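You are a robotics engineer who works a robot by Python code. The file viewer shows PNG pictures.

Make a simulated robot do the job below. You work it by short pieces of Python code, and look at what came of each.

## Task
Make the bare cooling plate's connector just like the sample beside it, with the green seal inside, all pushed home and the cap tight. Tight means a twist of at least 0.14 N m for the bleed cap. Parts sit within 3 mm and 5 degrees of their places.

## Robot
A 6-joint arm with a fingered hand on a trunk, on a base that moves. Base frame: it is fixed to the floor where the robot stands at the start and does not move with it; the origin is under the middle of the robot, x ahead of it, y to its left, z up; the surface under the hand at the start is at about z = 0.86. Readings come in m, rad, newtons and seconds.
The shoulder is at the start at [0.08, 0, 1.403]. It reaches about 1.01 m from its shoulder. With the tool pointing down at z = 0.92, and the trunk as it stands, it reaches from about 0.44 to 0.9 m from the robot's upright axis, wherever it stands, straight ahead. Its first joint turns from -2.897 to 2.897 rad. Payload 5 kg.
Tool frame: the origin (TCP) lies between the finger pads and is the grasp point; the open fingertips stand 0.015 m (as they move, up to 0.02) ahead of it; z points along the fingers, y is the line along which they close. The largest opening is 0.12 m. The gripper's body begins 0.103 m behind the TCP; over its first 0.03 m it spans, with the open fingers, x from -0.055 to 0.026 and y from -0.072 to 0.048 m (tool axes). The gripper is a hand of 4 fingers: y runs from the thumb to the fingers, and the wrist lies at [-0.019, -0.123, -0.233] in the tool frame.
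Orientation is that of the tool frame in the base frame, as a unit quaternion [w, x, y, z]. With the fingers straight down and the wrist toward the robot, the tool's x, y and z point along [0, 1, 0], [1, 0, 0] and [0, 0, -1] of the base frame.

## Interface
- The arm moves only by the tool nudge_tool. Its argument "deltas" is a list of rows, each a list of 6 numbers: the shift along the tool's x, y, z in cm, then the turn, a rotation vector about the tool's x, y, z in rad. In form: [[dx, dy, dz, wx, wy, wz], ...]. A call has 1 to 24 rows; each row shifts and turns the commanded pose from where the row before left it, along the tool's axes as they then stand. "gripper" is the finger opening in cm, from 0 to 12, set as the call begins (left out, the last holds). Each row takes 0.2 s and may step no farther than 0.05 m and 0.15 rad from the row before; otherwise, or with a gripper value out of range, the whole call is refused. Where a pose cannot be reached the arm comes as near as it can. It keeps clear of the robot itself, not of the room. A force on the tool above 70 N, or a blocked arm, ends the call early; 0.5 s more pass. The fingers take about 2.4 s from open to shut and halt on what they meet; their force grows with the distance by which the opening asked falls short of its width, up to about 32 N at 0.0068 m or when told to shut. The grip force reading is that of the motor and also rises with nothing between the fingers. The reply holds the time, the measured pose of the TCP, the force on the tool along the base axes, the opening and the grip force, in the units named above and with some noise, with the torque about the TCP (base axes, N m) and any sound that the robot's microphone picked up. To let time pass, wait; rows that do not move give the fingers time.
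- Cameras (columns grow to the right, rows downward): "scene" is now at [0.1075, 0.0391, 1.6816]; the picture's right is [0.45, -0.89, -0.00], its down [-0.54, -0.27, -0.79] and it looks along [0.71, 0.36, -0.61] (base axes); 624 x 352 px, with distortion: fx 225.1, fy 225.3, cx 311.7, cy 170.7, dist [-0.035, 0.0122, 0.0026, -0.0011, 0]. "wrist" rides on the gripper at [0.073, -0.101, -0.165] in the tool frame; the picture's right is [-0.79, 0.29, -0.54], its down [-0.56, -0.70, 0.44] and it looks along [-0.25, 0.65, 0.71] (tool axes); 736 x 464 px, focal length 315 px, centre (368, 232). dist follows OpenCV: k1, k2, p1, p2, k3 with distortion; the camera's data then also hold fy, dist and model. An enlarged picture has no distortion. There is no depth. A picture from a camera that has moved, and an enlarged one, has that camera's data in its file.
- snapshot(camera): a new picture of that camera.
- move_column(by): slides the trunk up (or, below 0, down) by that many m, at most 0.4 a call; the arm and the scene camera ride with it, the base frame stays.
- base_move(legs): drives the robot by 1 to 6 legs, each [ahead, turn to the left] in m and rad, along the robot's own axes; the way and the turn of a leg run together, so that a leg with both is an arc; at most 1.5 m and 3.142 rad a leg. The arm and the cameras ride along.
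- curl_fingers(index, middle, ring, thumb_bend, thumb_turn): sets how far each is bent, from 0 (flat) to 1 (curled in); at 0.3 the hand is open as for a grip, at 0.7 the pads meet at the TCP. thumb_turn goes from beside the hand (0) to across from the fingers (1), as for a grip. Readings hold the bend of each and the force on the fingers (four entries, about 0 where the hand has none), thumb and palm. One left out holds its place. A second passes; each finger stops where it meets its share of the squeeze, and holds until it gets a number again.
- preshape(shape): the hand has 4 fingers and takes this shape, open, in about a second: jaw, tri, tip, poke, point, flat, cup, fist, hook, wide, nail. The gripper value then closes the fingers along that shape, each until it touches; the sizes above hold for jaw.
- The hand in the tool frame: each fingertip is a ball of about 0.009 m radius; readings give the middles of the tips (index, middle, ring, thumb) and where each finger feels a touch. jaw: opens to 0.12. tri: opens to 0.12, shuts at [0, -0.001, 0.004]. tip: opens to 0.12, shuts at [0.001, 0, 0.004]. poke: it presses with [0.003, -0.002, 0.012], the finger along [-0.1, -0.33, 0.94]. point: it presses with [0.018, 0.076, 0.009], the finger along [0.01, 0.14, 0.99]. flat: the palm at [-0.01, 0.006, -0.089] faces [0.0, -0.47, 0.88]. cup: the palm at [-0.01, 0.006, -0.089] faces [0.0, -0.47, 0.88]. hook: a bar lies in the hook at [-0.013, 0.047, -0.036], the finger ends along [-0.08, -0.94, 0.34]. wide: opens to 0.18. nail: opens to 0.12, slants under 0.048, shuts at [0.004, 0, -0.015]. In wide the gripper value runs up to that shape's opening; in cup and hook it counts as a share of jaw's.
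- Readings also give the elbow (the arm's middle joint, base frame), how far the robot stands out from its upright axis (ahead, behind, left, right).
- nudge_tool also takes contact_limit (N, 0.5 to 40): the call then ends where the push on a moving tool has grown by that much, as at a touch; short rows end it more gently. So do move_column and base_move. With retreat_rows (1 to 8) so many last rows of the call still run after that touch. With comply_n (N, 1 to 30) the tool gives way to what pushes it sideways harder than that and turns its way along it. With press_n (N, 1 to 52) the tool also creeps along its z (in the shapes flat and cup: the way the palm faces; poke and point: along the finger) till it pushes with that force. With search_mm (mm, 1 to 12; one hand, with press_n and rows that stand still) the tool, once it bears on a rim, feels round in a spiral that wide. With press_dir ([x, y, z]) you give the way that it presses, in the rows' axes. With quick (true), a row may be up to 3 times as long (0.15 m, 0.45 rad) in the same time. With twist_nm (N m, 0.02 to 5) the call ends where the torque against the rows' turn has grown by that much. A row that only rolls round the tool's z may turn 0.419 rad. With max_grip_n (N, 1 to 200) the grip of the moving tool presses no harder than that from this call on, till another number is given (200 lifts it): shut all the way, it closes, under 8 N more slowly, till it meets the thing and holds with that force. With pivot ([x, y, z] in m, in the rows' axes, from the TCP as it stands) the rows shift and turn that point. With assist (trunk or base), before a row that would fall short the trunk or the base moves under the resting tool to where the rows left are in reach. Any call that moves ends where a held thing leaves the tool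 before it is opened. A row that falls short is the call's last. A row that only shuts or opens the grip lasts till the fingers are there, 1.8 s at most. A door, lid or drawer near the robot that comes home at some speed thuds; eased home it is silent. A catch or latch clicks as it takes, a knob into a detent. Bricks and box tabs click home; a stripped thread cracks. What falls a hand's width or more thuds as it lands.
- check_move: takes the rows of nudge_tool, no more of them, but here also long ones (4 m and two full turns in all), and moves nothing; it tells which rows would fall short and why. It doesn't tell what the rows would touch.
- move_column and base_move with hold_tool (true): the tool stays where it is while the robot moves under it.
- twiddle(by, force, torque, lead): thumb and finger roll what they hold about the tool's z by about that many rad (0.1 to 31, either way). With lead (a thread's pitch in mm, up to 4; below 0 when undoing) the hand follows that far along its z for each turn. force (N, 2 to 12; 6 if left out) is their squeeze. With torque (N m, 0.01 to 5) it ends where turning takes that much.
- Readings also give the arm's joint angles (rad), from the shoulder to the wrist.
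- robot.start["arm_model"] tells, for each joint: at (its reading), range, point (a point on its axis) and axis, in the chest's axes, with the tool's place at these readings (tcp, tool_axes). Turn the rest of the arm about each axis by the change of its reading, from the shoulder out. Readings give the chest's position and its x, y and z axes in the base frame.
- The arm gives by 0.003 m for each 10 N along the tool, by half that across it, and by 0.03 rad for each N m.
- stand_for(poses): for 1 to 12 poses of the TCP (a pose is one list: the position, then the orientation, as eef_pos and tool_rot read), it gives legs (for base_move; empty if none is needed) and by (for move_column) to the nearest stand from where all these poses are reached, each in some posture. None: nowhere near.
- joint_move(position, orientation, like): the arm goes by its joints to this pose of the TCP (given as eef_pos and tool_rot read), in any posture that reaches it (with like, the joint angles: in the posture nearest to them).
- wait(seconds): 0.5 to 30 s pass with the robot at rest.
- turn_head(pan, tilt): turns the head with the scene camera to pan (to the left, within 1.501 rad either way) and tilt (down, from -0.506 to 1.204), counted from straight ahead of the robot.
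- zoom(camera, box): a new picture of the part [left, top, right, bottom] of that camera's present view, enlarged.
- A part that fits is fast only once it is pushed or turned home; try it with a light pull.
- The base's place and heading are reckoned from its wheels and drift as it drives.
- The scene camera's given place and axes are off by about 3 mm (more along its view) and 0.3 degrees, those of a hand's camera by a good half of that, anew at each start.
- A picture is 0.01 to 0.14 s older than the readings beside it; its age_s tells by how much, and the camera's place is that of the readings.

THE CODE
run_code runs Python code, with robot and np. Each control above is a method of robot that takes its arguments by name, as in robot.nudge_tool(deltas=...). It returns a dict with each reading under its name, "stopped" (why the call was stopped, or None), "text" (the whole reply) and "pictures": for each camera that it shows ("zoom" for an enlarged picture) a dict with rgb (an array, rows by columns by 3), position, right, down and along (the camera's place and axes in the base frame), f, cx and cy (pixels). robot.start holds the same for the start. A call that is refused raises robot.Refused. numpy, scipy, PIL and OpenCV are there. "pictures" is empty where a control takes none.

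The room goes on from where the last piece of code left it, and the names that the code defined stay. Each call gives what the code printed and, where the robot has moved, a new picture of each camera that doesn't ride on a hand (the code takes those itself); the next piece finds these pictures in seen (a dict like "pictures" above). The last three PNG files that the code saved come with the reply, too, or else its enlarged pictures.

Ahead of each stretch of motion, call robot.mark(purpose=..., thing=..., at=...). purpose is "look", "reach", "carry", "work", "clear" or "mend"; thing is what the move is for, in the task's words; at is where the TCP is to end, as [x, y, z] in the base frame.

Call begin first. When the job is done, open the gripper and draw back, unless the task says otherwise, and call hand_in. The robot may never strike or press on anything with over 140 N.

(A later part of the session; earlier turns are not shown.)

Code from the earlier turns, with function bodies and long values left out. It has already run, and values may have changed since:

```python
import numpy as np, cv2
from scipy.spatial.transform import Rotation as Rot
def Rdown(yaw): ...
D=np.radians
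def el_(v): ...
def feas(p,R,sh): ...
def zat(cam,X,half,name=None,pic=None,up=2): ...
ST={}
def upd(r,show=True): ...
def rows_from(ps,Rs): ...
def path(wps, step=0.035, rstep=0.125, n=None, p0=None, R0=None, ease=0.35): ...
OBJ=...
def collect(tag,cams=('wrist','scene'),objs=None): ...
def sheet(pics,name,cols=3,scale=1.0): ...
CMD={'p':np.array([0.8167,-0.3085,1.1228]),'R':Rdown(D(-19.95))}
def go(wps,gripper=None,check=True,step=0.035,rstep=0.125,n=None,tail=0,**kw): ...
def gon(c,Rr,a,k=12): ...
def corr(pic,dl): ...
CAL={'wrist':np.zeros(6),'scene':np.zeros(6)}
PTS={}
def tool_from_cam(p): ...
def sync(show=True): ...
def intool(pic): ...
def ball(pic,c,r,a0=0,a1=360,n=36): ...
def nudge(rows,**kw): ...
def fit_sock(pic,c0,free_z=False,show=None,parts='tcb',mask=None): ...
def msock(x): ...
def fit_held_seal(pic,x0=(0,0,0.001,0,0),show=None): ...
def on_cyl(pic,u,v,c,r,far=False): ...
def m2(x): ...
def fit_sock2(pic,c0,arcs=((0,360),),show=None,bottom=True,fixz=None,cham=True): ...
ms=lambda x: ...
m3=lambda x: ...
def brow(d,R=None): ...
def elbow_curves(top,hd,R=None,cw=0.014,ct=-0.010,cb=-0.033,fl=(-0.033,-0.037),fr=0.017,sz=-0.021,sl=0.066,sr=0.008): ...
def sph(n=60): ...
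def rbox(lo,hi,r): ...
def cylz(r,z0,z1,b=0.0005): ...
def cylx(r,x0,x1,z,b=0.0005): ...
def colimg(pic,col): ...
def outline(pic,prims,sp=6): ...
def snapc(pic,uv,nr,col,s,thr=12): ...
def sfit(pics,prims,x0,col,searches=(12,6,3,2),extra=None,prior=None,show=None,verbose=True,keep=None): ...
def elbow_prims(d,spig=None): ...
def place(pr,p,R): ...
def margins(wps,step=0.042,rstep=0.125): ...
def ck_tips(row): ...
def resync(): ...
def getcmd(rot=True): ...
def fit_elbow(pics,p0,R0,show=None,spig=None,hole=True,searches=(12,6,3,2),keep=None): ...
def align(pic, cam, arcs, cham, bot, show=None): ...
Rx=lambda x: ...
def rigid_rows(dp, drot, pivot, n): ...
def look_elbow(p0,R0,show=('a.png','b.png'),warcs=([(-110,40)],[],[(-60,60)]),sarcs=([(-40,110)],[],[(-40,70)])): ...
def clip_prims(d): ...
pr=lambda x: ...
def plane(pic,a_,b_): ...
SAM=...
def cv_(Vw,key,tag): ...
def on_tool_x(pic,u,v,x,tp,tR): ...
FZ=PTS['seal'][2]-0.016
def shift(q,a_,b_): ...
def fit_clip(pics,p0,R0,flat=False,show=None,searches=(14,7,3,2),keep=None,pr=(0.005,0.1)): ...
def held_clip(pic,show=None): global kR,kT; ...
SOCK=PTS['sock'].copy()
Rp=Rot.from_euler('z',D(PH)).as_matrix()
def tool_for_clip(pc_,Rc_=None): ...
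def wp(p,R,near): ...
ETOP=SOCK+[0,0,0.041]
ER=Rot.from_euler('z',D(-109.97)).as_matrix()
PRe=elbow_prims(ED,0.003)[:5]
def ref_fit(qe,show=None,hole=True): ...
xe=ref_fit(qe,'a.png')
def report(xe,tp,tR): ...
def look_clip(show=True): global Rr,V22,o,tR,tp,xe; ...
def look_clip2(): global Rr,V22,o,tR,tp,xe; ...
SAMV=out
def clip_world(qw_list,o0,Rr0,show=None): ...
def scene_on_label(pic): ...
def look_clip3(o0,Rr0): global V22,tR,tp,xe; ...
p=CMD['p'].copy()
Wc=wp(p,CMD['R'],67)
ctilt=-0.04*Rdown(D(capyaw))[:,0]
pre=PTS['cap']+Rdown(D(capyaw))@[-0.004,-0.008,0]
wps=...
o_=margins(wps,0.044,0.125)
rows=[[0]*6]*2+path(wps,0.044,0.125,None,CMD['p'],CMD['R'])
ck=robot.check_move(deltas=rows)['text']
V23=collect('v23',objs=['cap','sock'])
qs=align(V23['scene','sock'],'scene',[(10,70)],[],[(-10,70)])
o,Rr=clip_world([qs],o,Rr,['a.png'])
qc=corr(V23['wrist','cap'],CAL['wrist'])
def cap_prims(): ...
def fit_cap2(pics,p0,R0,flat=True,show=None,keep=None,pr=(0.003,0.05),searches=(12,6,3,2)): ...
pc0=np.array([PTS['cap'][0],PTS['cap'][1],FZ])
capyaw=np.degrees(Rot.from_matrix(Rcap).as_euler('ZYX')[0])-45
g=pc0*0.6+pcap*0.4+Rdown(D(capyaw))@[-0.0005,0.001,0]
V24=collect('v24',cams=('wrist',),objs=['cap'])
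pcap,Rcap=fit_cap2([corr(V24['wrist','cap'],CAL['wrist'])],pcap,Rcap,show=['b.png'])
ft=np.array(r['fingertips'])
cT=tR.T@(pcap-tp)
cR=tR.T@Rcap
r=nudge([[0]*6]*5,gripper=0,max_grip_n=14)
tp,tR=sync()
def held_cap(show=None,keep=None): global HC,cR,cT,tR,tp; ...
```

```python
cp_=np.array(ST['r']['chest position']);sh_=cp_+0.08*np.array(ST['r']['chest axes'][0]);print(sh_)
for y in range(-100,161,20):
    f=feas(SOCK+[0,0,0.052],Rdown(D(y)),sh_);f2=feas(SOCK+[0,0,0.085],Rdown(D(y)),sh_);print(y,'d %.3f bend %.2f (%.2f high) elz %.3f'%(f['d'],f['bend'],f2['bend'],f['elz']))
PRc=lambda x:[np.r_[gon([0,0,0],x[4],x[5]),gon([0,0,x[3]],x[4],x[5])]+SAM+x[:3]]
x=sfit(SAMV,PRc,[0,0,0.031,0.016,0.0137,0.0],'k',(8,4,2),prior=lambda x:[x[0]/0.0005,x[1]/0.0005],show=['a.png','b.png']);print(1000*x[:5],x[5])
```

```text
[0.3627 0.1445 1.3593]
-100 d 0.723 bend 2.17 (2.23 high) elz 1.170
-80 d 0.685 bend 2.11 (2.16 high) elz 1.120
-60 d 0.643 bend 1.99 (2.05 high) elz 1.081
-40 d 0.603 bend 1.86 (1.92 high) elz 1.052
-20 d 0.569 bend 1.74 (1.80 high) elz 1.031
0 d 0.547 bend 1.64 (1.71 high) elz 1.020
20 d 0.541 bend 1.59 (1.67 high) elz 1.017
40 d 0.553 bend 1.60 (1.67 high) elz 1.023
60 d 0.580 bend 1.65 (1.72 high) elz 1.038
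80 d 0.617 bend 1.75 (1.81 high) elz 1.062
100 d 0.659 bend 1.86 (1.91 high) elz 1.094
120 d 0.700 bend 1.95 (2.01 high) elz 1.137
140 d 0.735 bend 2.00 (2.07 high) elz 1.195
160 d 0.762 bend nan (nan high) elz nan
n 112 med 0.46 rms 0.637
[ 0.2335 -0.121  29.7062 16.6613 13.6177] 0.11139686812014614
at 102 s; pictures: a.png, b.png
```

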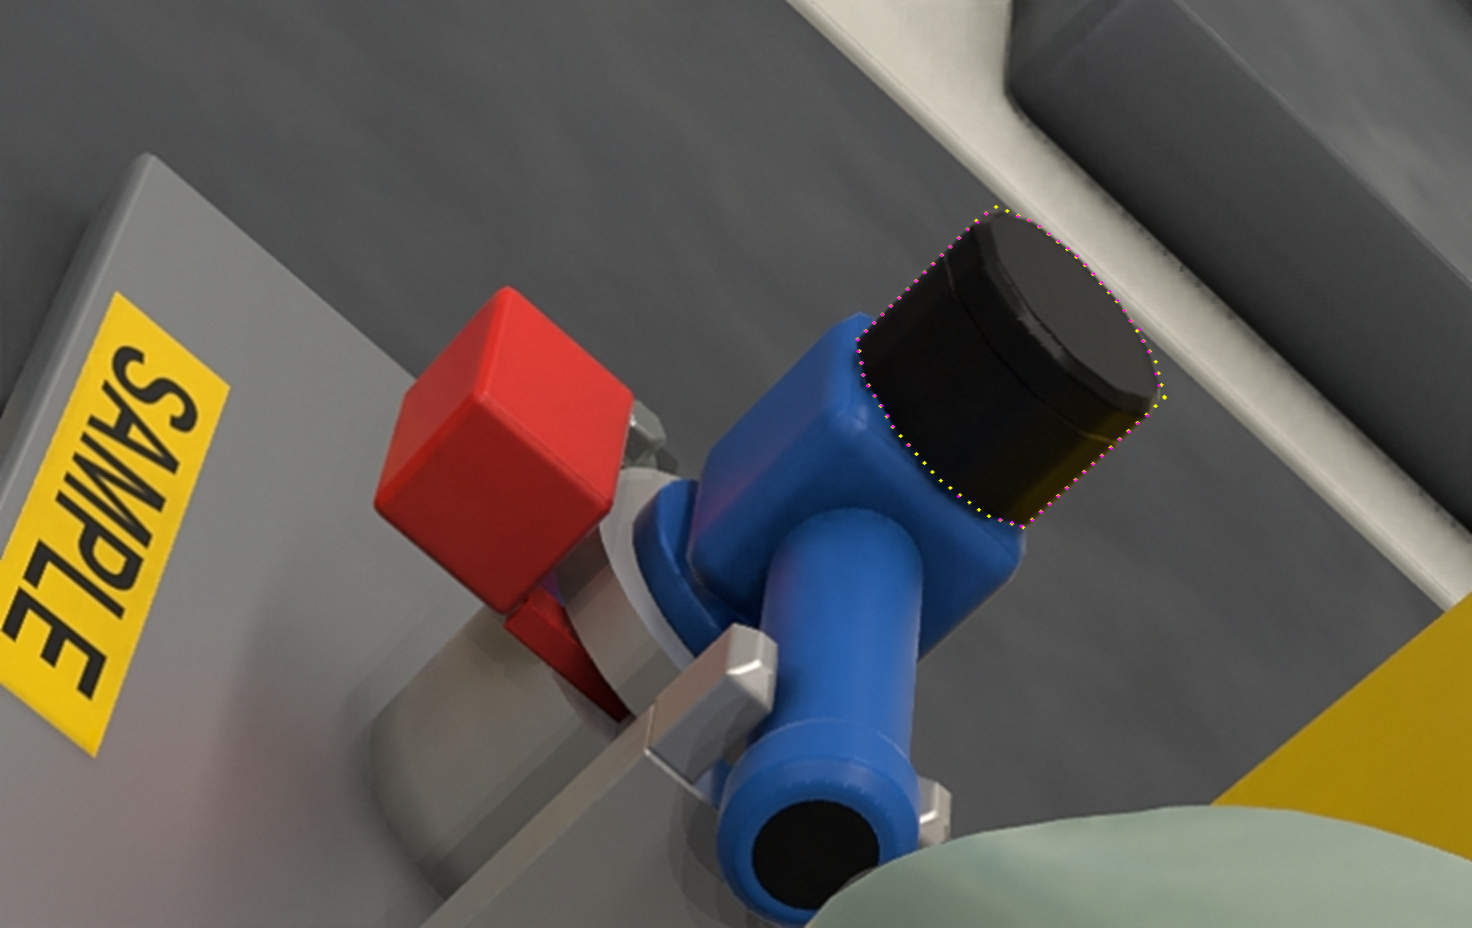

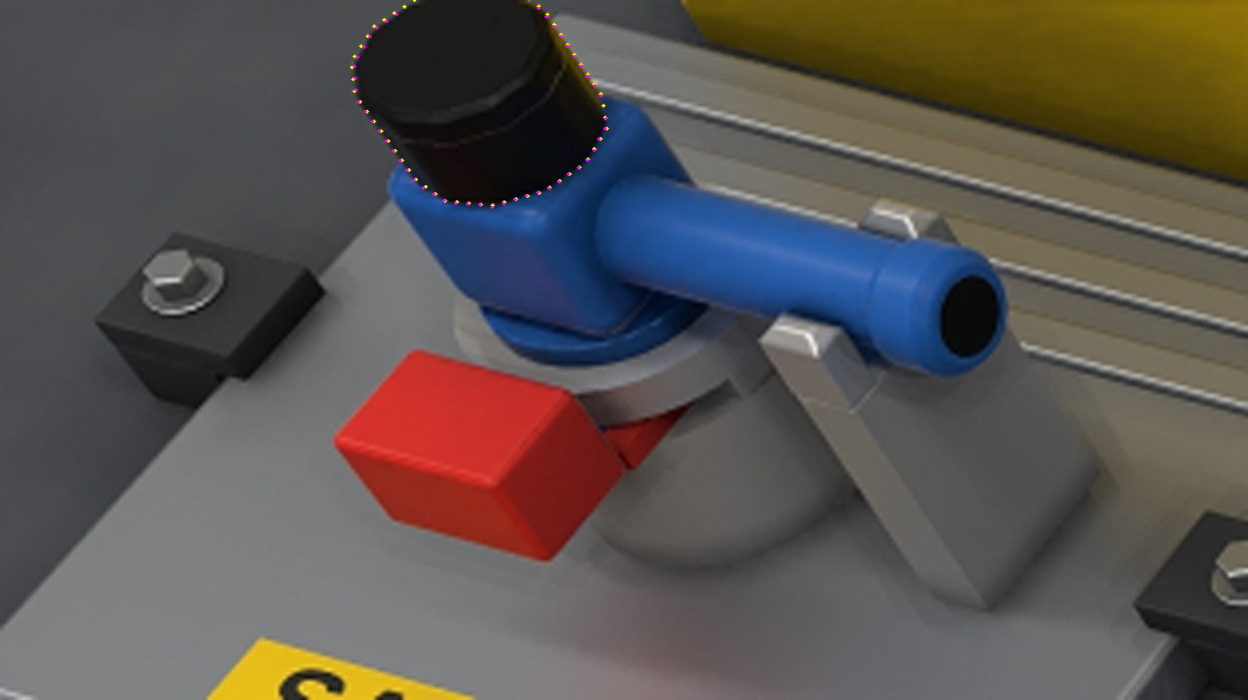

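```python
def cap_prims(): return [np.r_[gon([0,0,0],0.0136,0),gon([0,0,0.0158],0.0136,0),gon([0,0,0.0168],0.0127,0)]]
held_cap()
Y0=102
hov=SOCK+[0,0,0.041+0.009]-Rdown(D(Y0))@cT;print(hov)
p=CMD['p'].copy()
wps=[(p+[-0.002,0.004,0.035],capyaw),([1.06,-0.03,0.965],0),([0.985,0.25,0.995],62),(hov+[0.003,-0.03,0.012],Y0-6),(hov,Y0)]
o_=margins(wps,0.04,0.125);assert np.nanmax(o_[:,5])<1.96
robot.mark(purpose='carry',thing='black bleed cap',at=list(hov))
r=go(wps,step=0.04,rstep=0.125);print(r['fingertips']);sync()
held_cap('a.png')
V25={'w':zat('wrist',SOCK+Rp@[-0.008,-0.005,0.025],0.055),'s':zat('scene',SOCK+Rp@[-0.005,-0.005,0.03],0.055)}
sheet([V25['w'],V25['s']],'b.png',2,1.25)
```

```text
n 87 med 0.312 rms 0.581
cap bottom in tool [-0.43 -1.61 15.71] axis [ 0.0077 -0.0397 -0.9992] spin 39.8
[0.9406 0.419  0.976 ]
23 rows; max d 0.705 max bend 1.91 min elbow z 1.056
t 106.7 p [0.9408, 0.4192, 0.9756] yaw 102.06 z [-0.002 -0.002 -1.   ] F [-0.2, -0.6, -0.5] T [-0.01, 0.03, 0.02] w 0.0206 gf 13.8 ff [13.7, 0.0, 0.1, 0.0, 13.3, 0.0] stop None ['touch: [[0.002, 0.013, 0.004], -, -, [-0.0002, -0.0147, 0.0024]]', "joints allow a turn about the tool's z of: [2.793, -0.524]"]
cmd [0.9406 0.419  0.976 ] meas-cmd mm [ 0.2  0.2 -0.4]
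[[0.002, 0.0187, 0.0048], [-0.011, -0.0032, -0.0687], [-0.0339, -0.0053, -0.0782], [0.001, -0.0212, 0.0027]]
camtool [0.9409 0.4181 0.9768] yaw 102.03 z [-0.0019 -0.001  -1.    ] eef-camtool mm [-0.1  1.1 -1.2] cmd-camtool [-0.3  0.9 -0.8]
n 97 med 0.314 rms 0.487
cap bottom in tool [ 0.22 -1.83 15.23] axis [-0.0011 -0.0249 -0.9997] spin 41.8
at 107 s; pictures: scene, a.png, b.png
```

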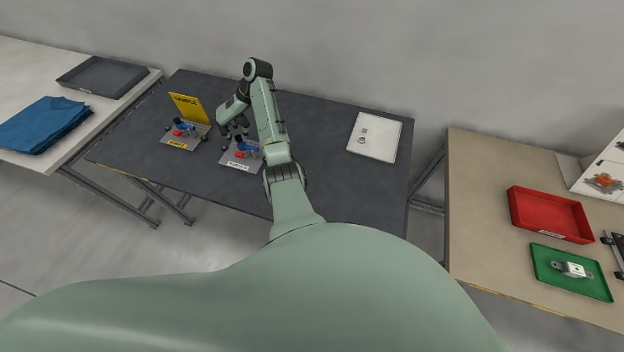

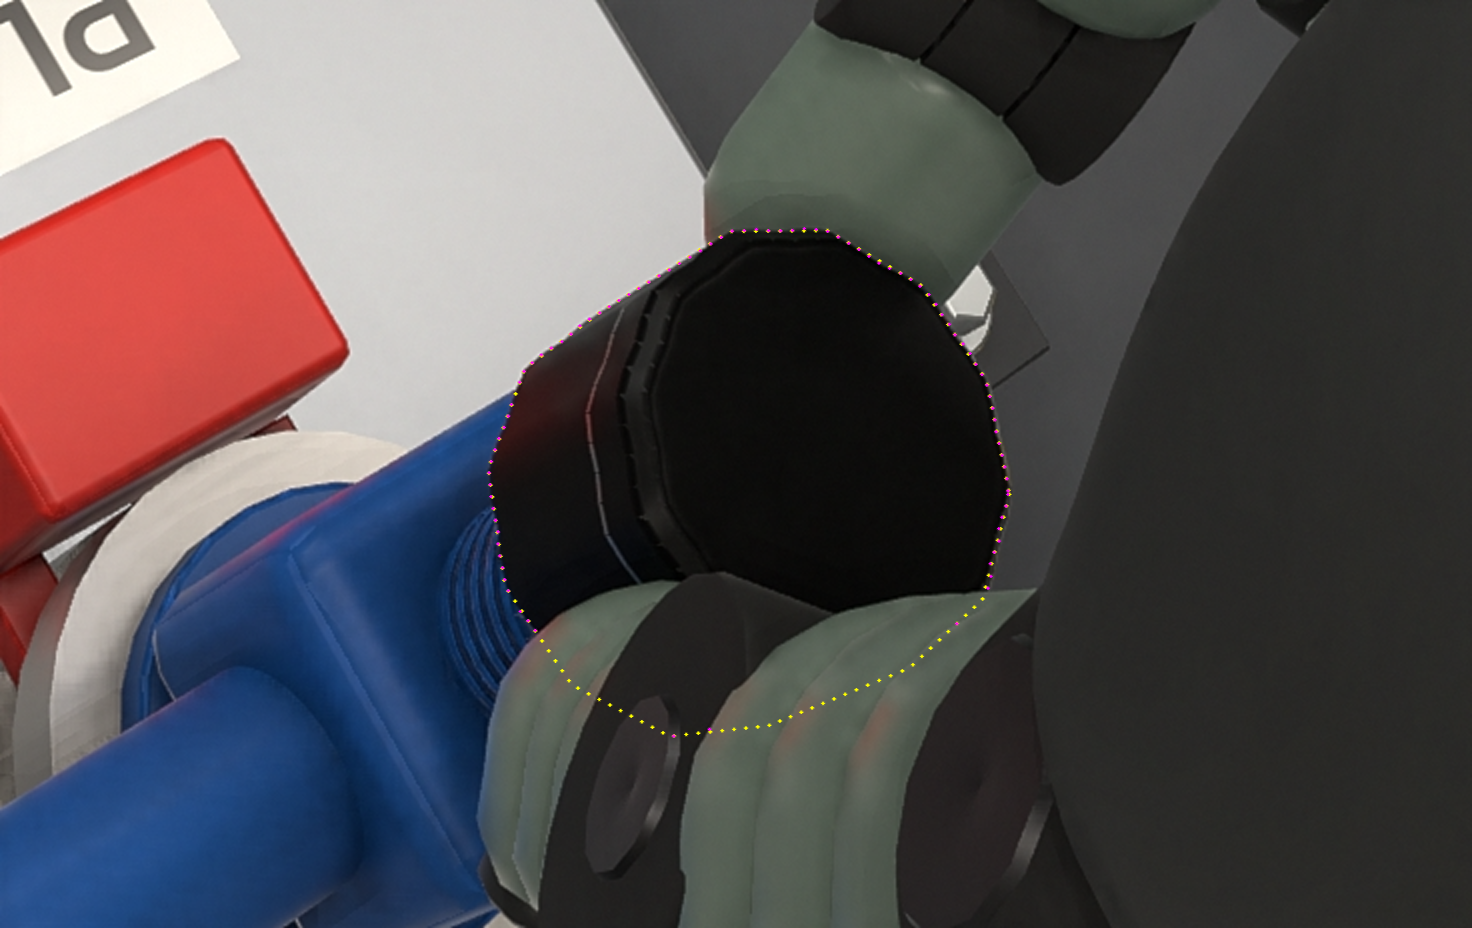

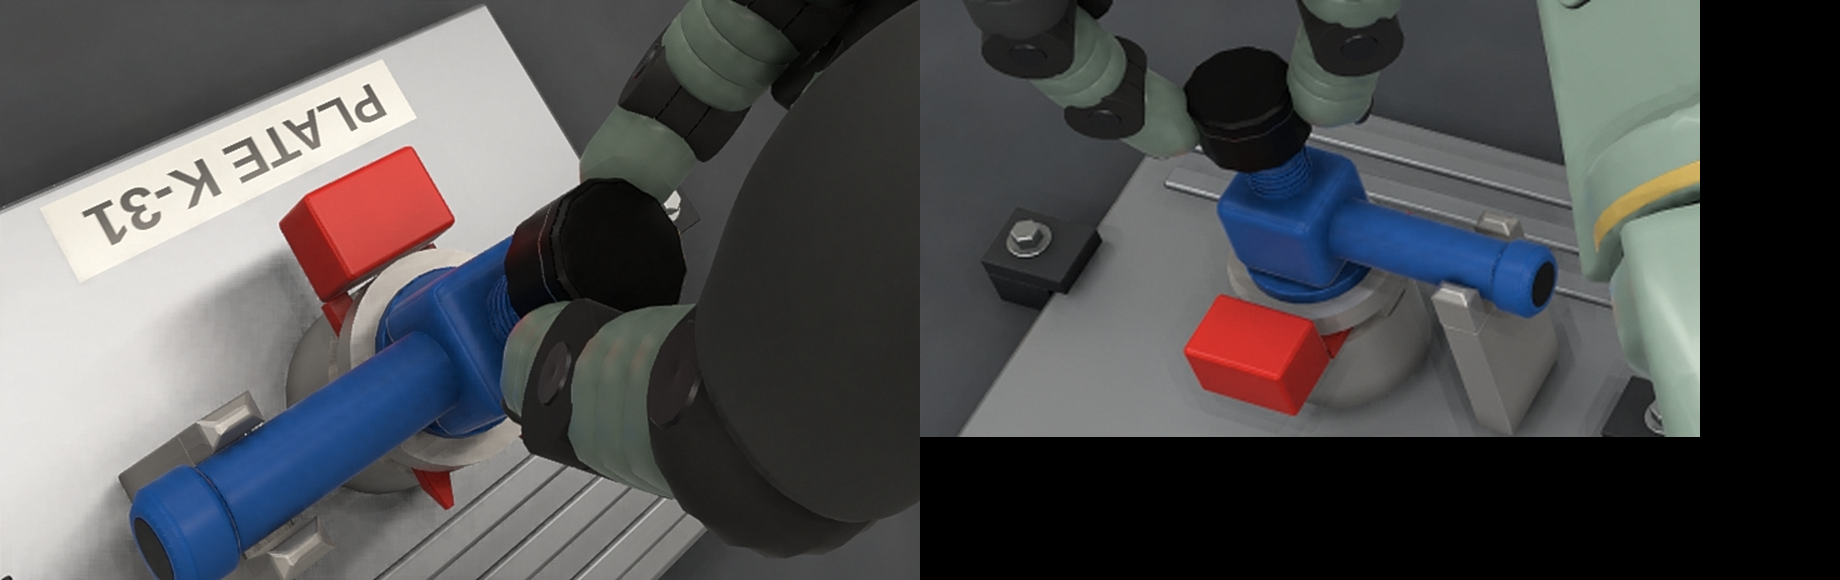

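```python
PRe2=[PRe[0],PRe[2],PRe[3],PRe[4]]
def on_elbow(pic,cam,free=False,show=None):
    q=corr(pic,CAL[cam]);d=ETOP-q['position'];d/=np.linalg.norm(d);e1=np.cross(d,[0,0,1]);e1/=np.linalg.norm(e1);e2=np.cross(d,e1);B_=np.stack([e1,e2,d],1)
    x=sfit([q],lambda x:place(PRe2,ETOP+B_@x,ER),[0,0,0],'b',(12,6,3,2),prior=lambda x:x/[0.003,0.003,0.0005 if cam=='wrist' else 0.0001],show=[show] if show else None,verbose=False)
    q=dict(q);q['position']=q['position']-B_@x;print(cam,'shift',(1000*x).round(2));return q,B_@x
def look_cap(p0=None,R0=None,show=('a.png','b.png'),pr=(0.002,0.03)):
    global tp,tR,QW,QS,xe
    w=robot.snapshot(camera='wrist')['pictures']['wrist'];tp,tR=tool_from_cam(w)
    QW,xe=on_elbow(zat('wrist',SOCK+Rp@[-0.004,-0.008,0.03],0.05,pic=w),'wrist')
    QS,_=on_elbow(zat('scene',SOCK+Rp@[-0.005,-0.008,0.028],0.05),'scene')
    if p0 is None: p0=tp+tR@cT-xe;R0=tR@cR
    p,R=fit_cap2([QW,QS],p0,R0,False,show=show,pr=pr,searches=(8,4,3,2))
    print('cap bottom - axis (mm)',(1000*(p-SOCK)).round(2),'axis',R[:,2],'spin %.1f'%np.degrees(np.arctan2(R[1,0],R[0,0])),'TCP-axis',(1000*(tp-xe-SOCK)).round(1))
    return p,R
pcap,Rcap=look_cap()
```

```text
wrist shift [ 1.53  0.77 -1.71]
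scene shift [-0.14 -0.36 -0.01]
n 109 med 0.288 rms 0.456
cap bottom - axis (mm) [-0.85  1.46 49.35] axis [ 0.0017 -0.0341  0.9994] spin 150.6 TCP-axis [-1.2  2.6 65.5]
at 107 s; pictures: a.png, b.png
```

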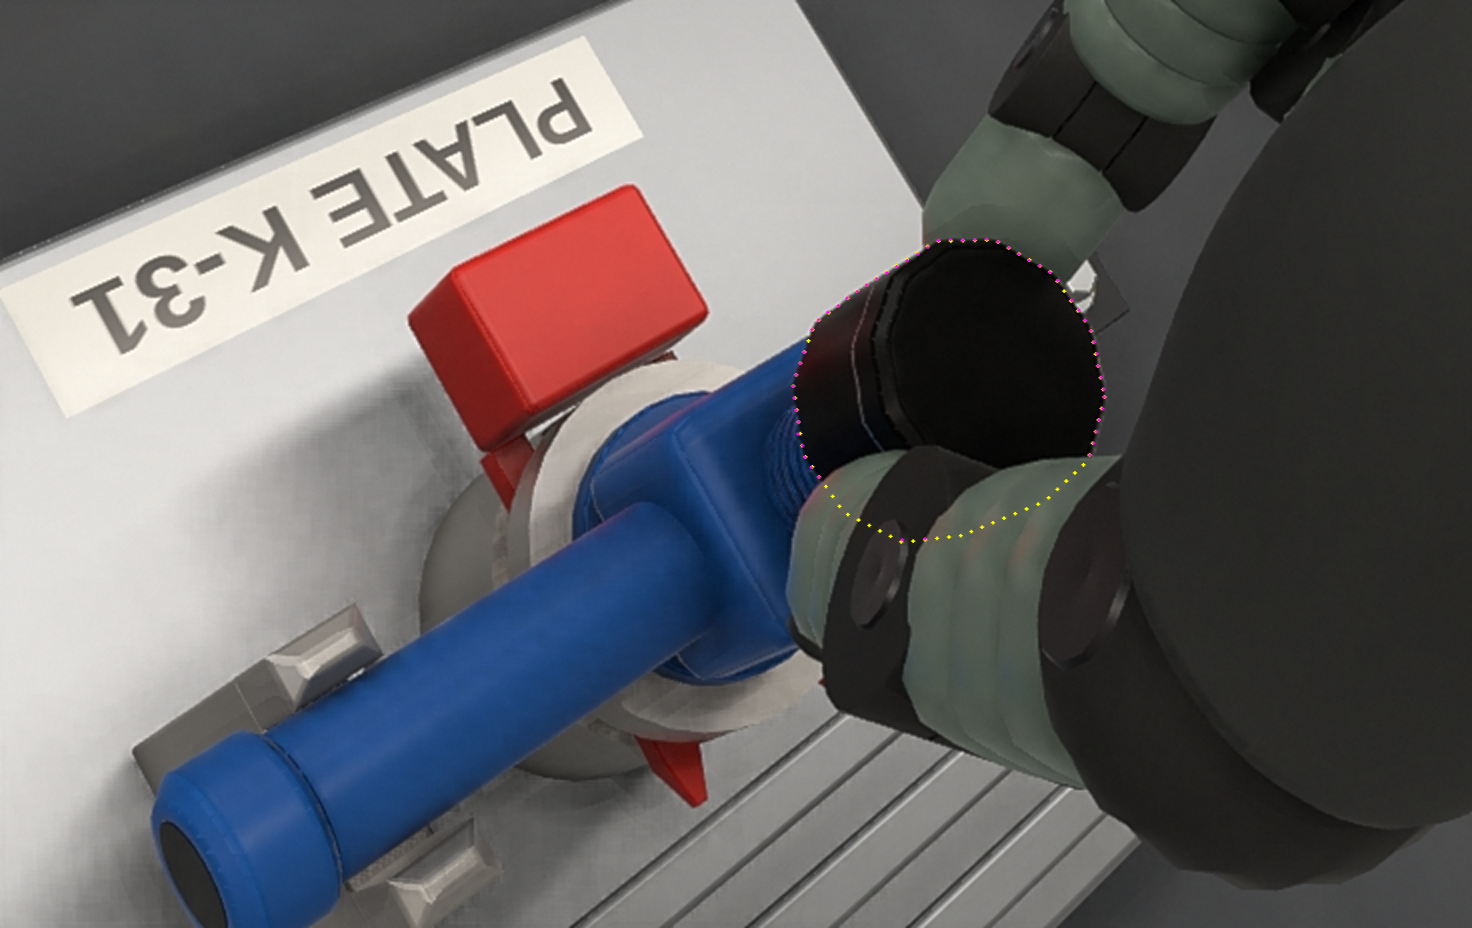

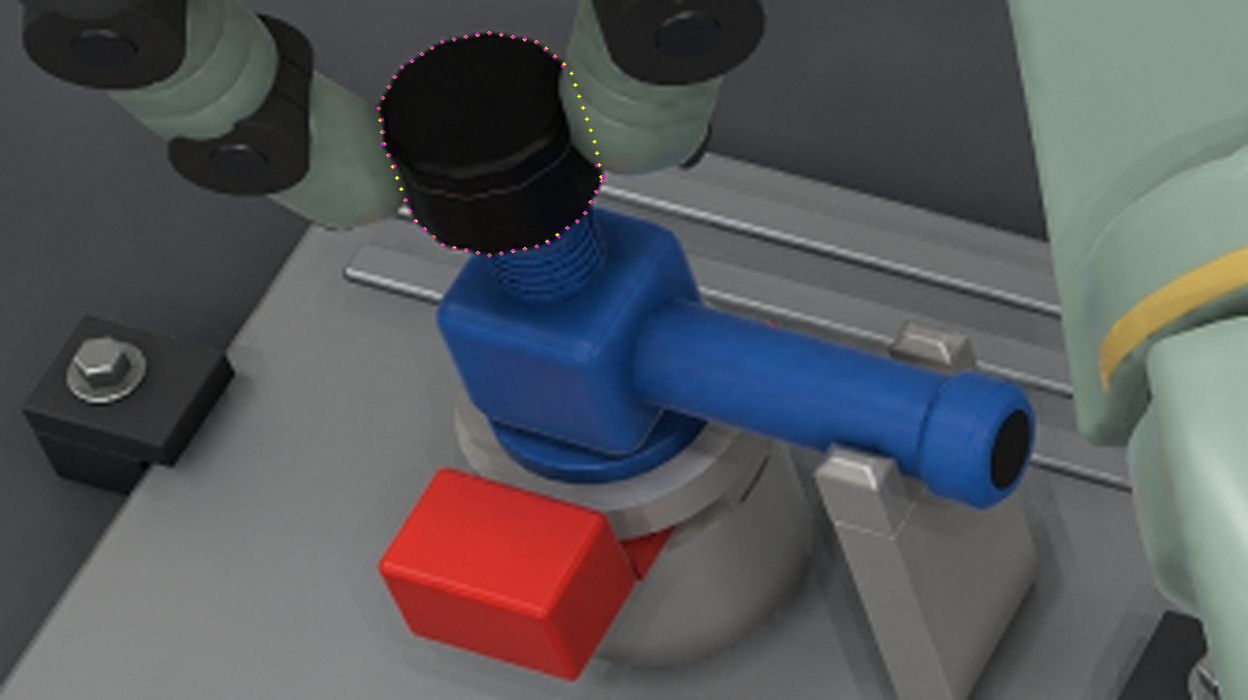

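```python
cT=tR.T@(pcap-(tp-xe));cR=tR.T@Rcap
piv=CMD['p']+tR@cT
rows,Rn=rigid_rows([0.0008,-0.0014,-0.005],[-0.028,0,0],piv,2)
rows+=[brow([0,0,-0.0015],Rn)]*10
robot.mark(purpose='carry',thing='black bleed cap',at=list(SOCK+[0,0.001,0.05]))
r=nudge(rows,contact_limit=3);print(r['fingertips'][0],r['fingertips'][3]);sync()
pcap,Rcap=look_cap()
```

```text
t 109.4 p [0.9414, 0.4186, 0.9608] yaw 101.94 z [ 0.    -0.022 -1.   ] F [0.0, -0.4, 0.6] T [0.0, 0.03, -0.02] w 0.0207 gf 14.4 ff [14.0, 0.0, 0.0, 0.1, 14.0, 0.0] stop stopped in row 11: the force on the tool changed by as much as was asked; the commanded pose now lies on the row's line, as far along as the tool got ['touch: [[0.0013, 0.012, 0.0033], -, -, [0.0006, -0.0141, 0.0023]]', "joints allow a turn about the tool's z of: [2.793, -0.698]", "stopped in row 11: the force on the tool changed by as much as was asked; the commanded pose now lies on the row's line, as far along as the tool got"]
true cmd [0.9414 0.4181 0.9612] yaw 102.00 z [-0.  0. -1.] was off mm [-0.8  1.  14.8]
[0.002, 0.0187, 0.0048] [0.001, -0.0212, 0.0027]
camtool [0.9414 0.4192 0.9609] yaw 101.97 z [-0.0004 -0.0247 -0.9997] eef-camtool mm [-0.  -0.6 -0.1] cmd-camtool [-0.1 -1.1  0.3]
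wrist shift [ 0.78  0.69 -0.67]
scene shift [-0.28 -0.4  -0.01]
n 82 med 0.248 rms 0.461
cap bottom - axis (mm) [ 0.25  0.34 35.91] axis [ 0.004  -0.0067  1.    ] spin 152.6 TCP-axis [-0.2  2.9 50.4]
at 109 s; pictures: scene, a.png, b.png
```

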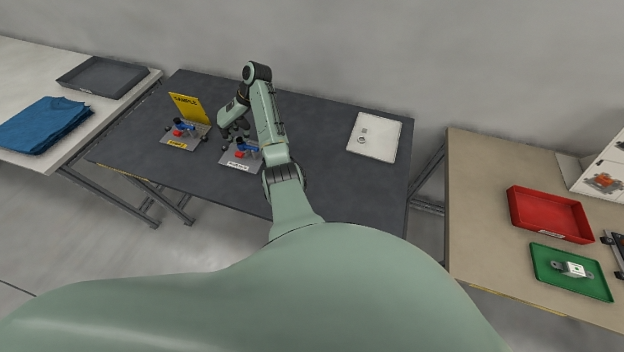

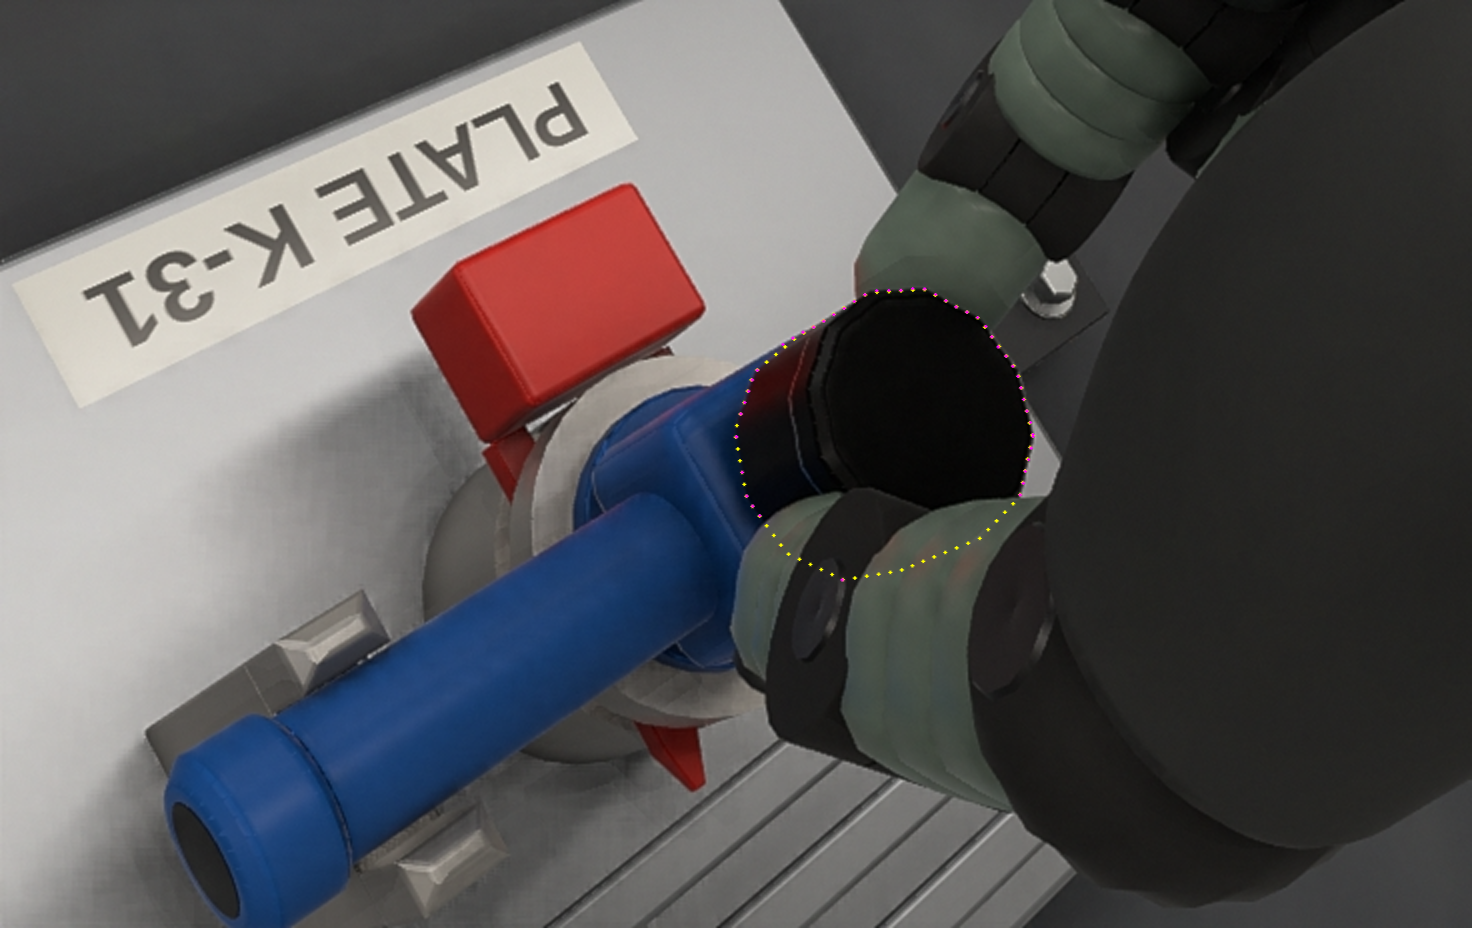

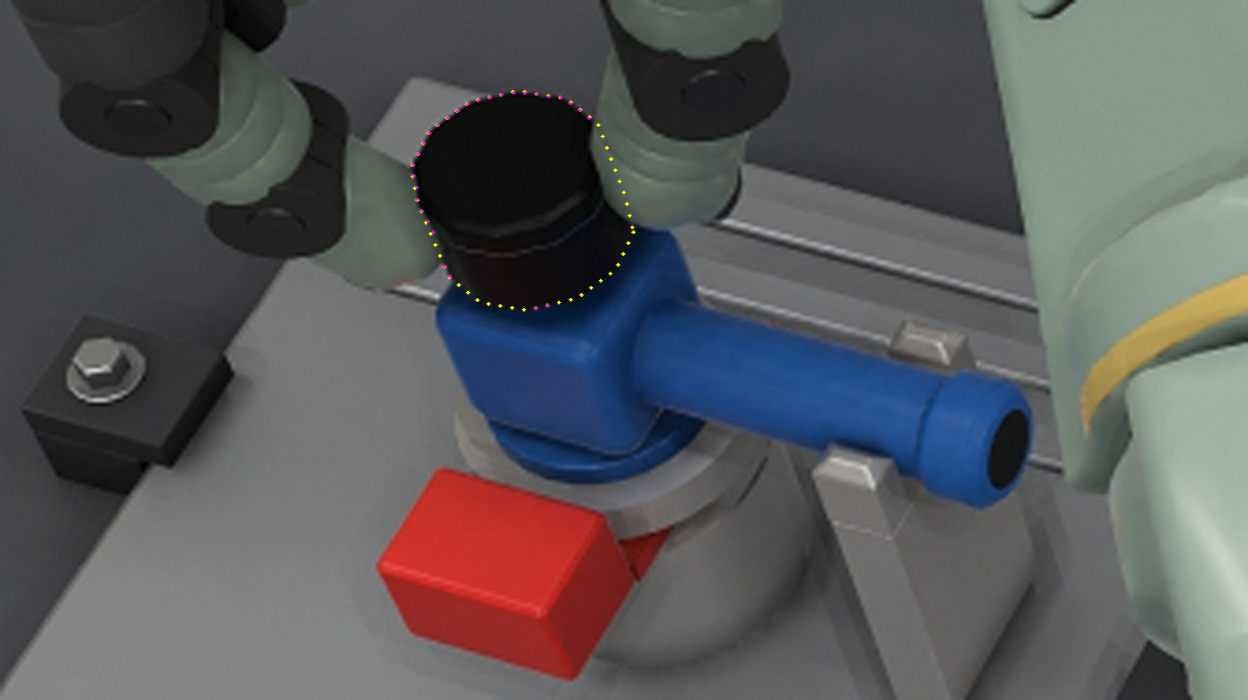

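```python
getcmd()
cT=tR.T@(pcap-(tp-xe));cR=tR.T@Rcap;print(1000*cT)
def turn_rows(ang,piv,n,dz=0):
    ps=[];Rs=[];u=np.linspace(0,1,n+1);u=u-0.15*np.sin(2*np.pi*u)/(2*np.pi)
    for s in u:
        Q=Rot.from_rotvec([0,0,ang*s]).as_matrix();ps.append(piv+Q@(CMD['p']-piv)+np.array([0,0,dz*s]));Rs.append(Q@CMD['R'])
    return rows_from(ps,Rs)
piv=CMD['p']+CMD['R']@cT
rows=turn_rows(D(-146),piv,21)
ck=robot.check_move(deltas=rows)['text'];assert ck.startswith('every'),ck
robot.mark(purpose='work',thing='black bleed cap',at=list(SOCK+[0,0,0.049]))
r=upd(robot.nudge_tool(deltas=rows,press_n=3,twist_nm=0.15));print(r['fingertips'][0],r['fingertips'][3]);getcmd();sync()
pcap,Rcap=look_cap()
```

```text
true cmd [0.9414 0.4181 0.9612] yaw 102.01 z [ 0.0004 -0.0277 -0.9996] was off mm [0. 0. 0.]
[ 0.0302 -2.2003 14.5942]
t 114.1 p [0.9443, 0.4142, 0.9589] yaw -43.94 z [-0.014  0.027 -1.   ] F [-3.1, 3.4, 2.0] T [-0.02, -0.04, 0.04] w 0.0209 gf 14.2 ff [11.4, 0.1, 0.0, 0.0, 14.4, 0.0] stop None ['touch: [[0.0029, 0.0099, 0.0045], -, -, [0.0006, -0.016, 0.0023]]', "joints allow a turn about the tool's z of: [0.349, -3.316]"]
[0.0022, 0.0162, 0.0038] [0.0013, -0.0237, 0.0024]
true cmd [0.944  0.4135 0.9577] yaw -44.00 z [-0.0163  0.0227 -0.9996] was off mm [-2.6  4.6  3.6]
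camtool [0.945  0.4137 0.959 ] yaw -43.92 z [-0.0136  0.0255 -0.9996] eef-camtool mm [-0.7  0.5 -0.1] cmd-camtool [-1.  -0.2 -1.3]
wrist shift [-0.46 -0.69  0.25]
scene shift [-0.32 -0.19 -0.  ]
n 79 med 0.291 rms 0.501
cap bottom - axis (mm) [ 0.13  0.07 35.34] axis [-0.0024 -0.0048  1.    ] spin 9.3 TCP-axis [ 3.1 -3.2 48.6]
at 114 s; pictures: scene, a.png, b.png
```

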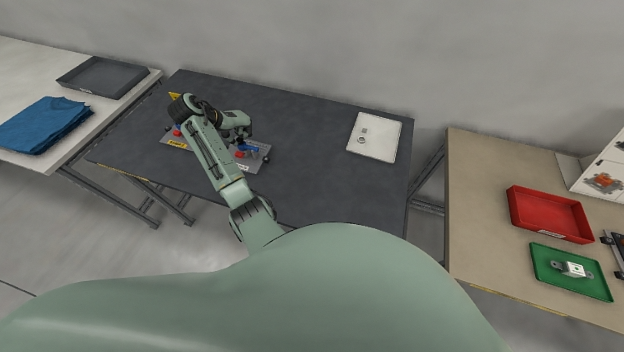

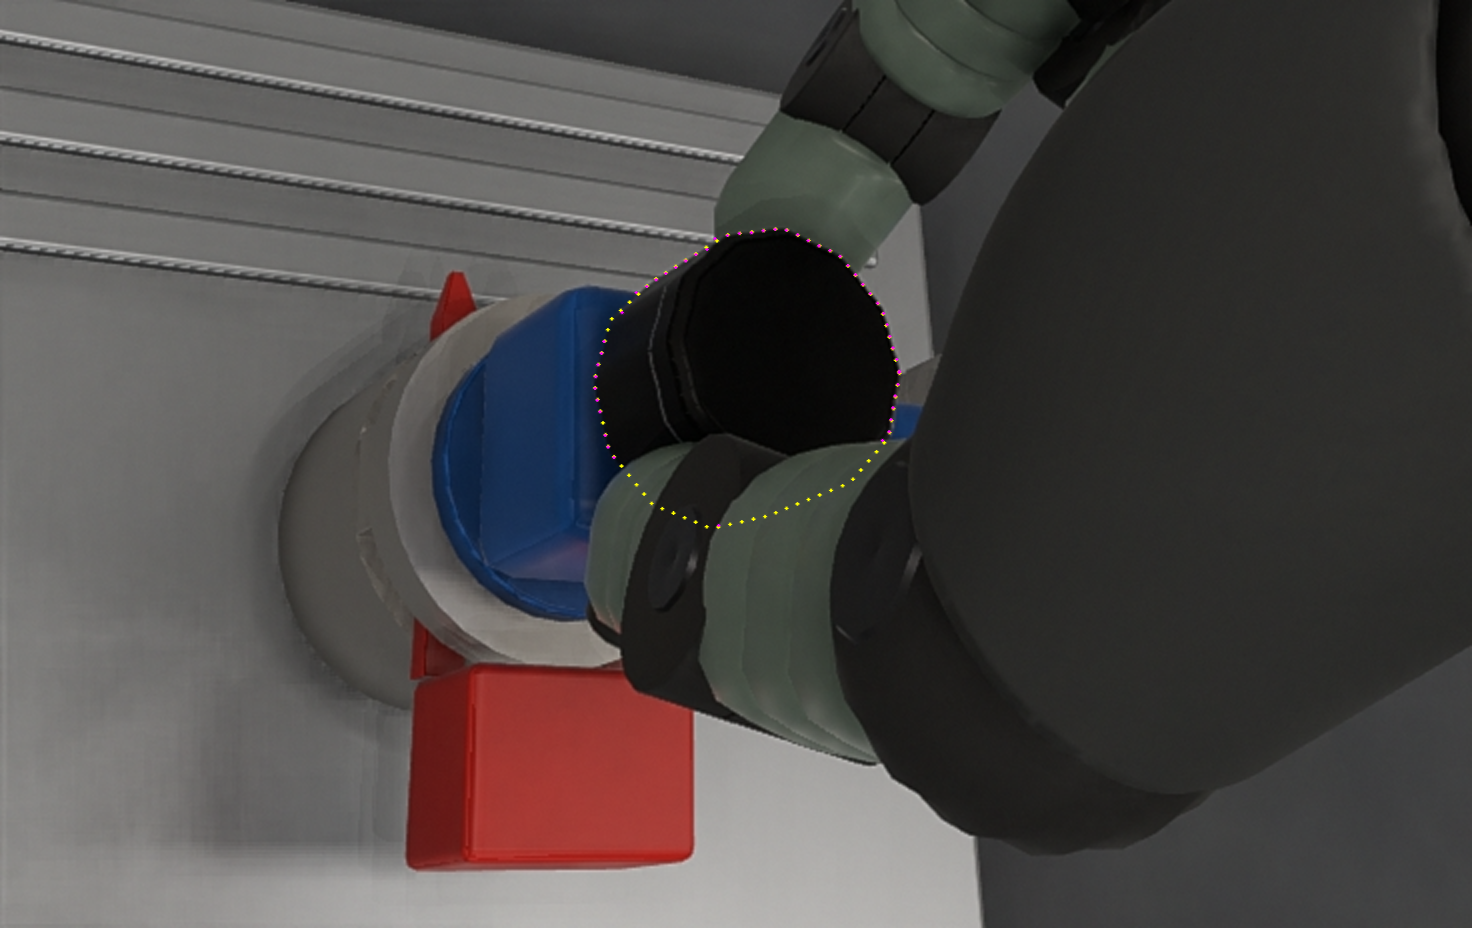

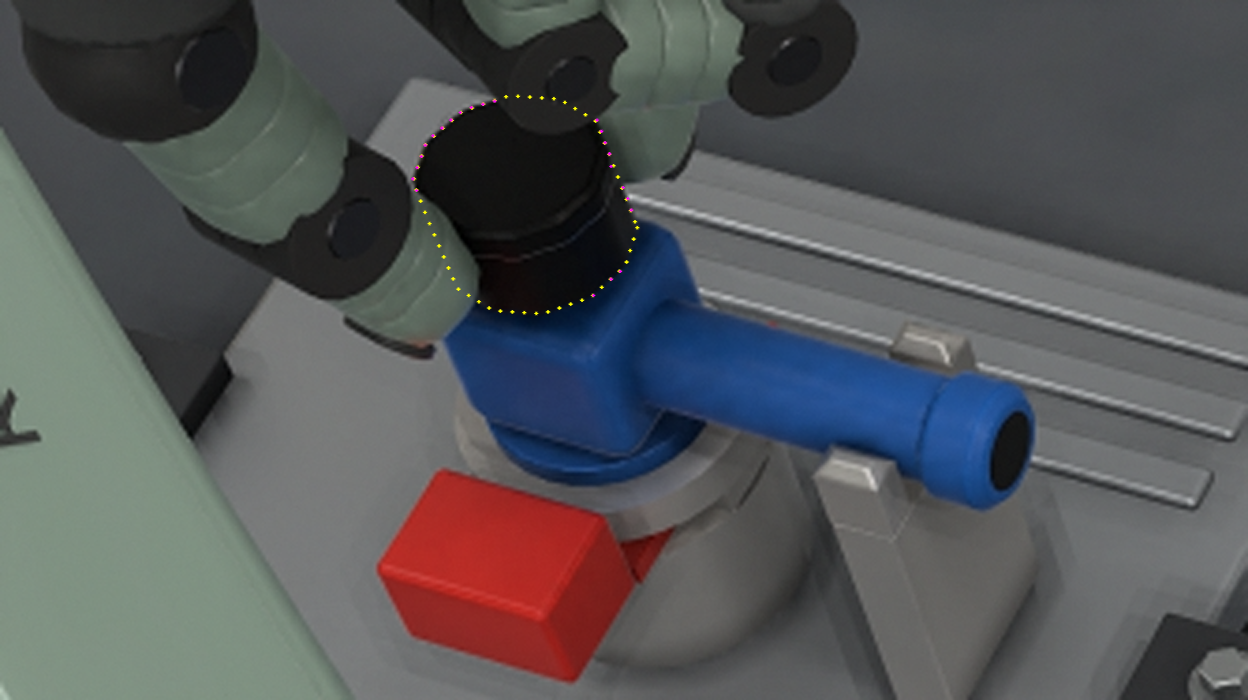

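```python
CTR=np.array([0.9410,0.4170,0]);YT=-15
g=CTR-Rdown(D(YT))@[0.0005,-0.001,0];g[2]=SOCK[2]+0.0488
rows=[[0]*6]*2+path([(g,YT)],0.03,0.12,5,CMD['p'],CMD['R'])
robot.mark(purpose='work',thing='black bleed cap',at=list(g))
r=nudge(rows,gripper=3.6);print(r['fingertips'][0],r['fingertips'][3]);sync()
pcap,Rcap=look_cap(pcap,Rcap,pr=(0.001,0.02))
print('cap axis in tool',1000*tR.T@(pcap-(tp-xe)))
```

```text
t 117.7 p [0.9443, 0.4163, 0.9592] yaw -15.11 z [ 0.003  0.002 -1.   ] F [0.3, -0.9, 0.9] T [-0.02, 0.0, 0.0] w 0.0372 gf 0.0 ff [0.0, 0.0, 0.0, 0.0, 0.0, 0.0] stop None ["joints allow a turn about the tool's z of: [0.698, -2.793]"]
[0.0002, 0.0265, 0.0049] [-0.0003, -0.0287, 0.0039]
camtool [0.9433 0.4172 0.9601] yaw -15.01 z [ 0.0061  0.0014 -1.    ] eef-camtool mm [ 1.  -0.9 -0.9] cmd-camtool [-1.4 -1.  -1. ]
wrist shift [-0.24 -0.19 -0.17]
scene shift [-0.27 -0.35 -0.  ]
n 98 med 0.283 rms 0.491
cap bottom - axis (mm) [-0.04  0.03 35.66] axis [-0.0092 -0.0034  1.    ] spin 10.1 TCP-axis [ 1.7 -0.4 49.5]
cap axis in tool [-0.0838 -1.9165 13.8505]
at 118 s; pictures: scene, a.png, b.png
```

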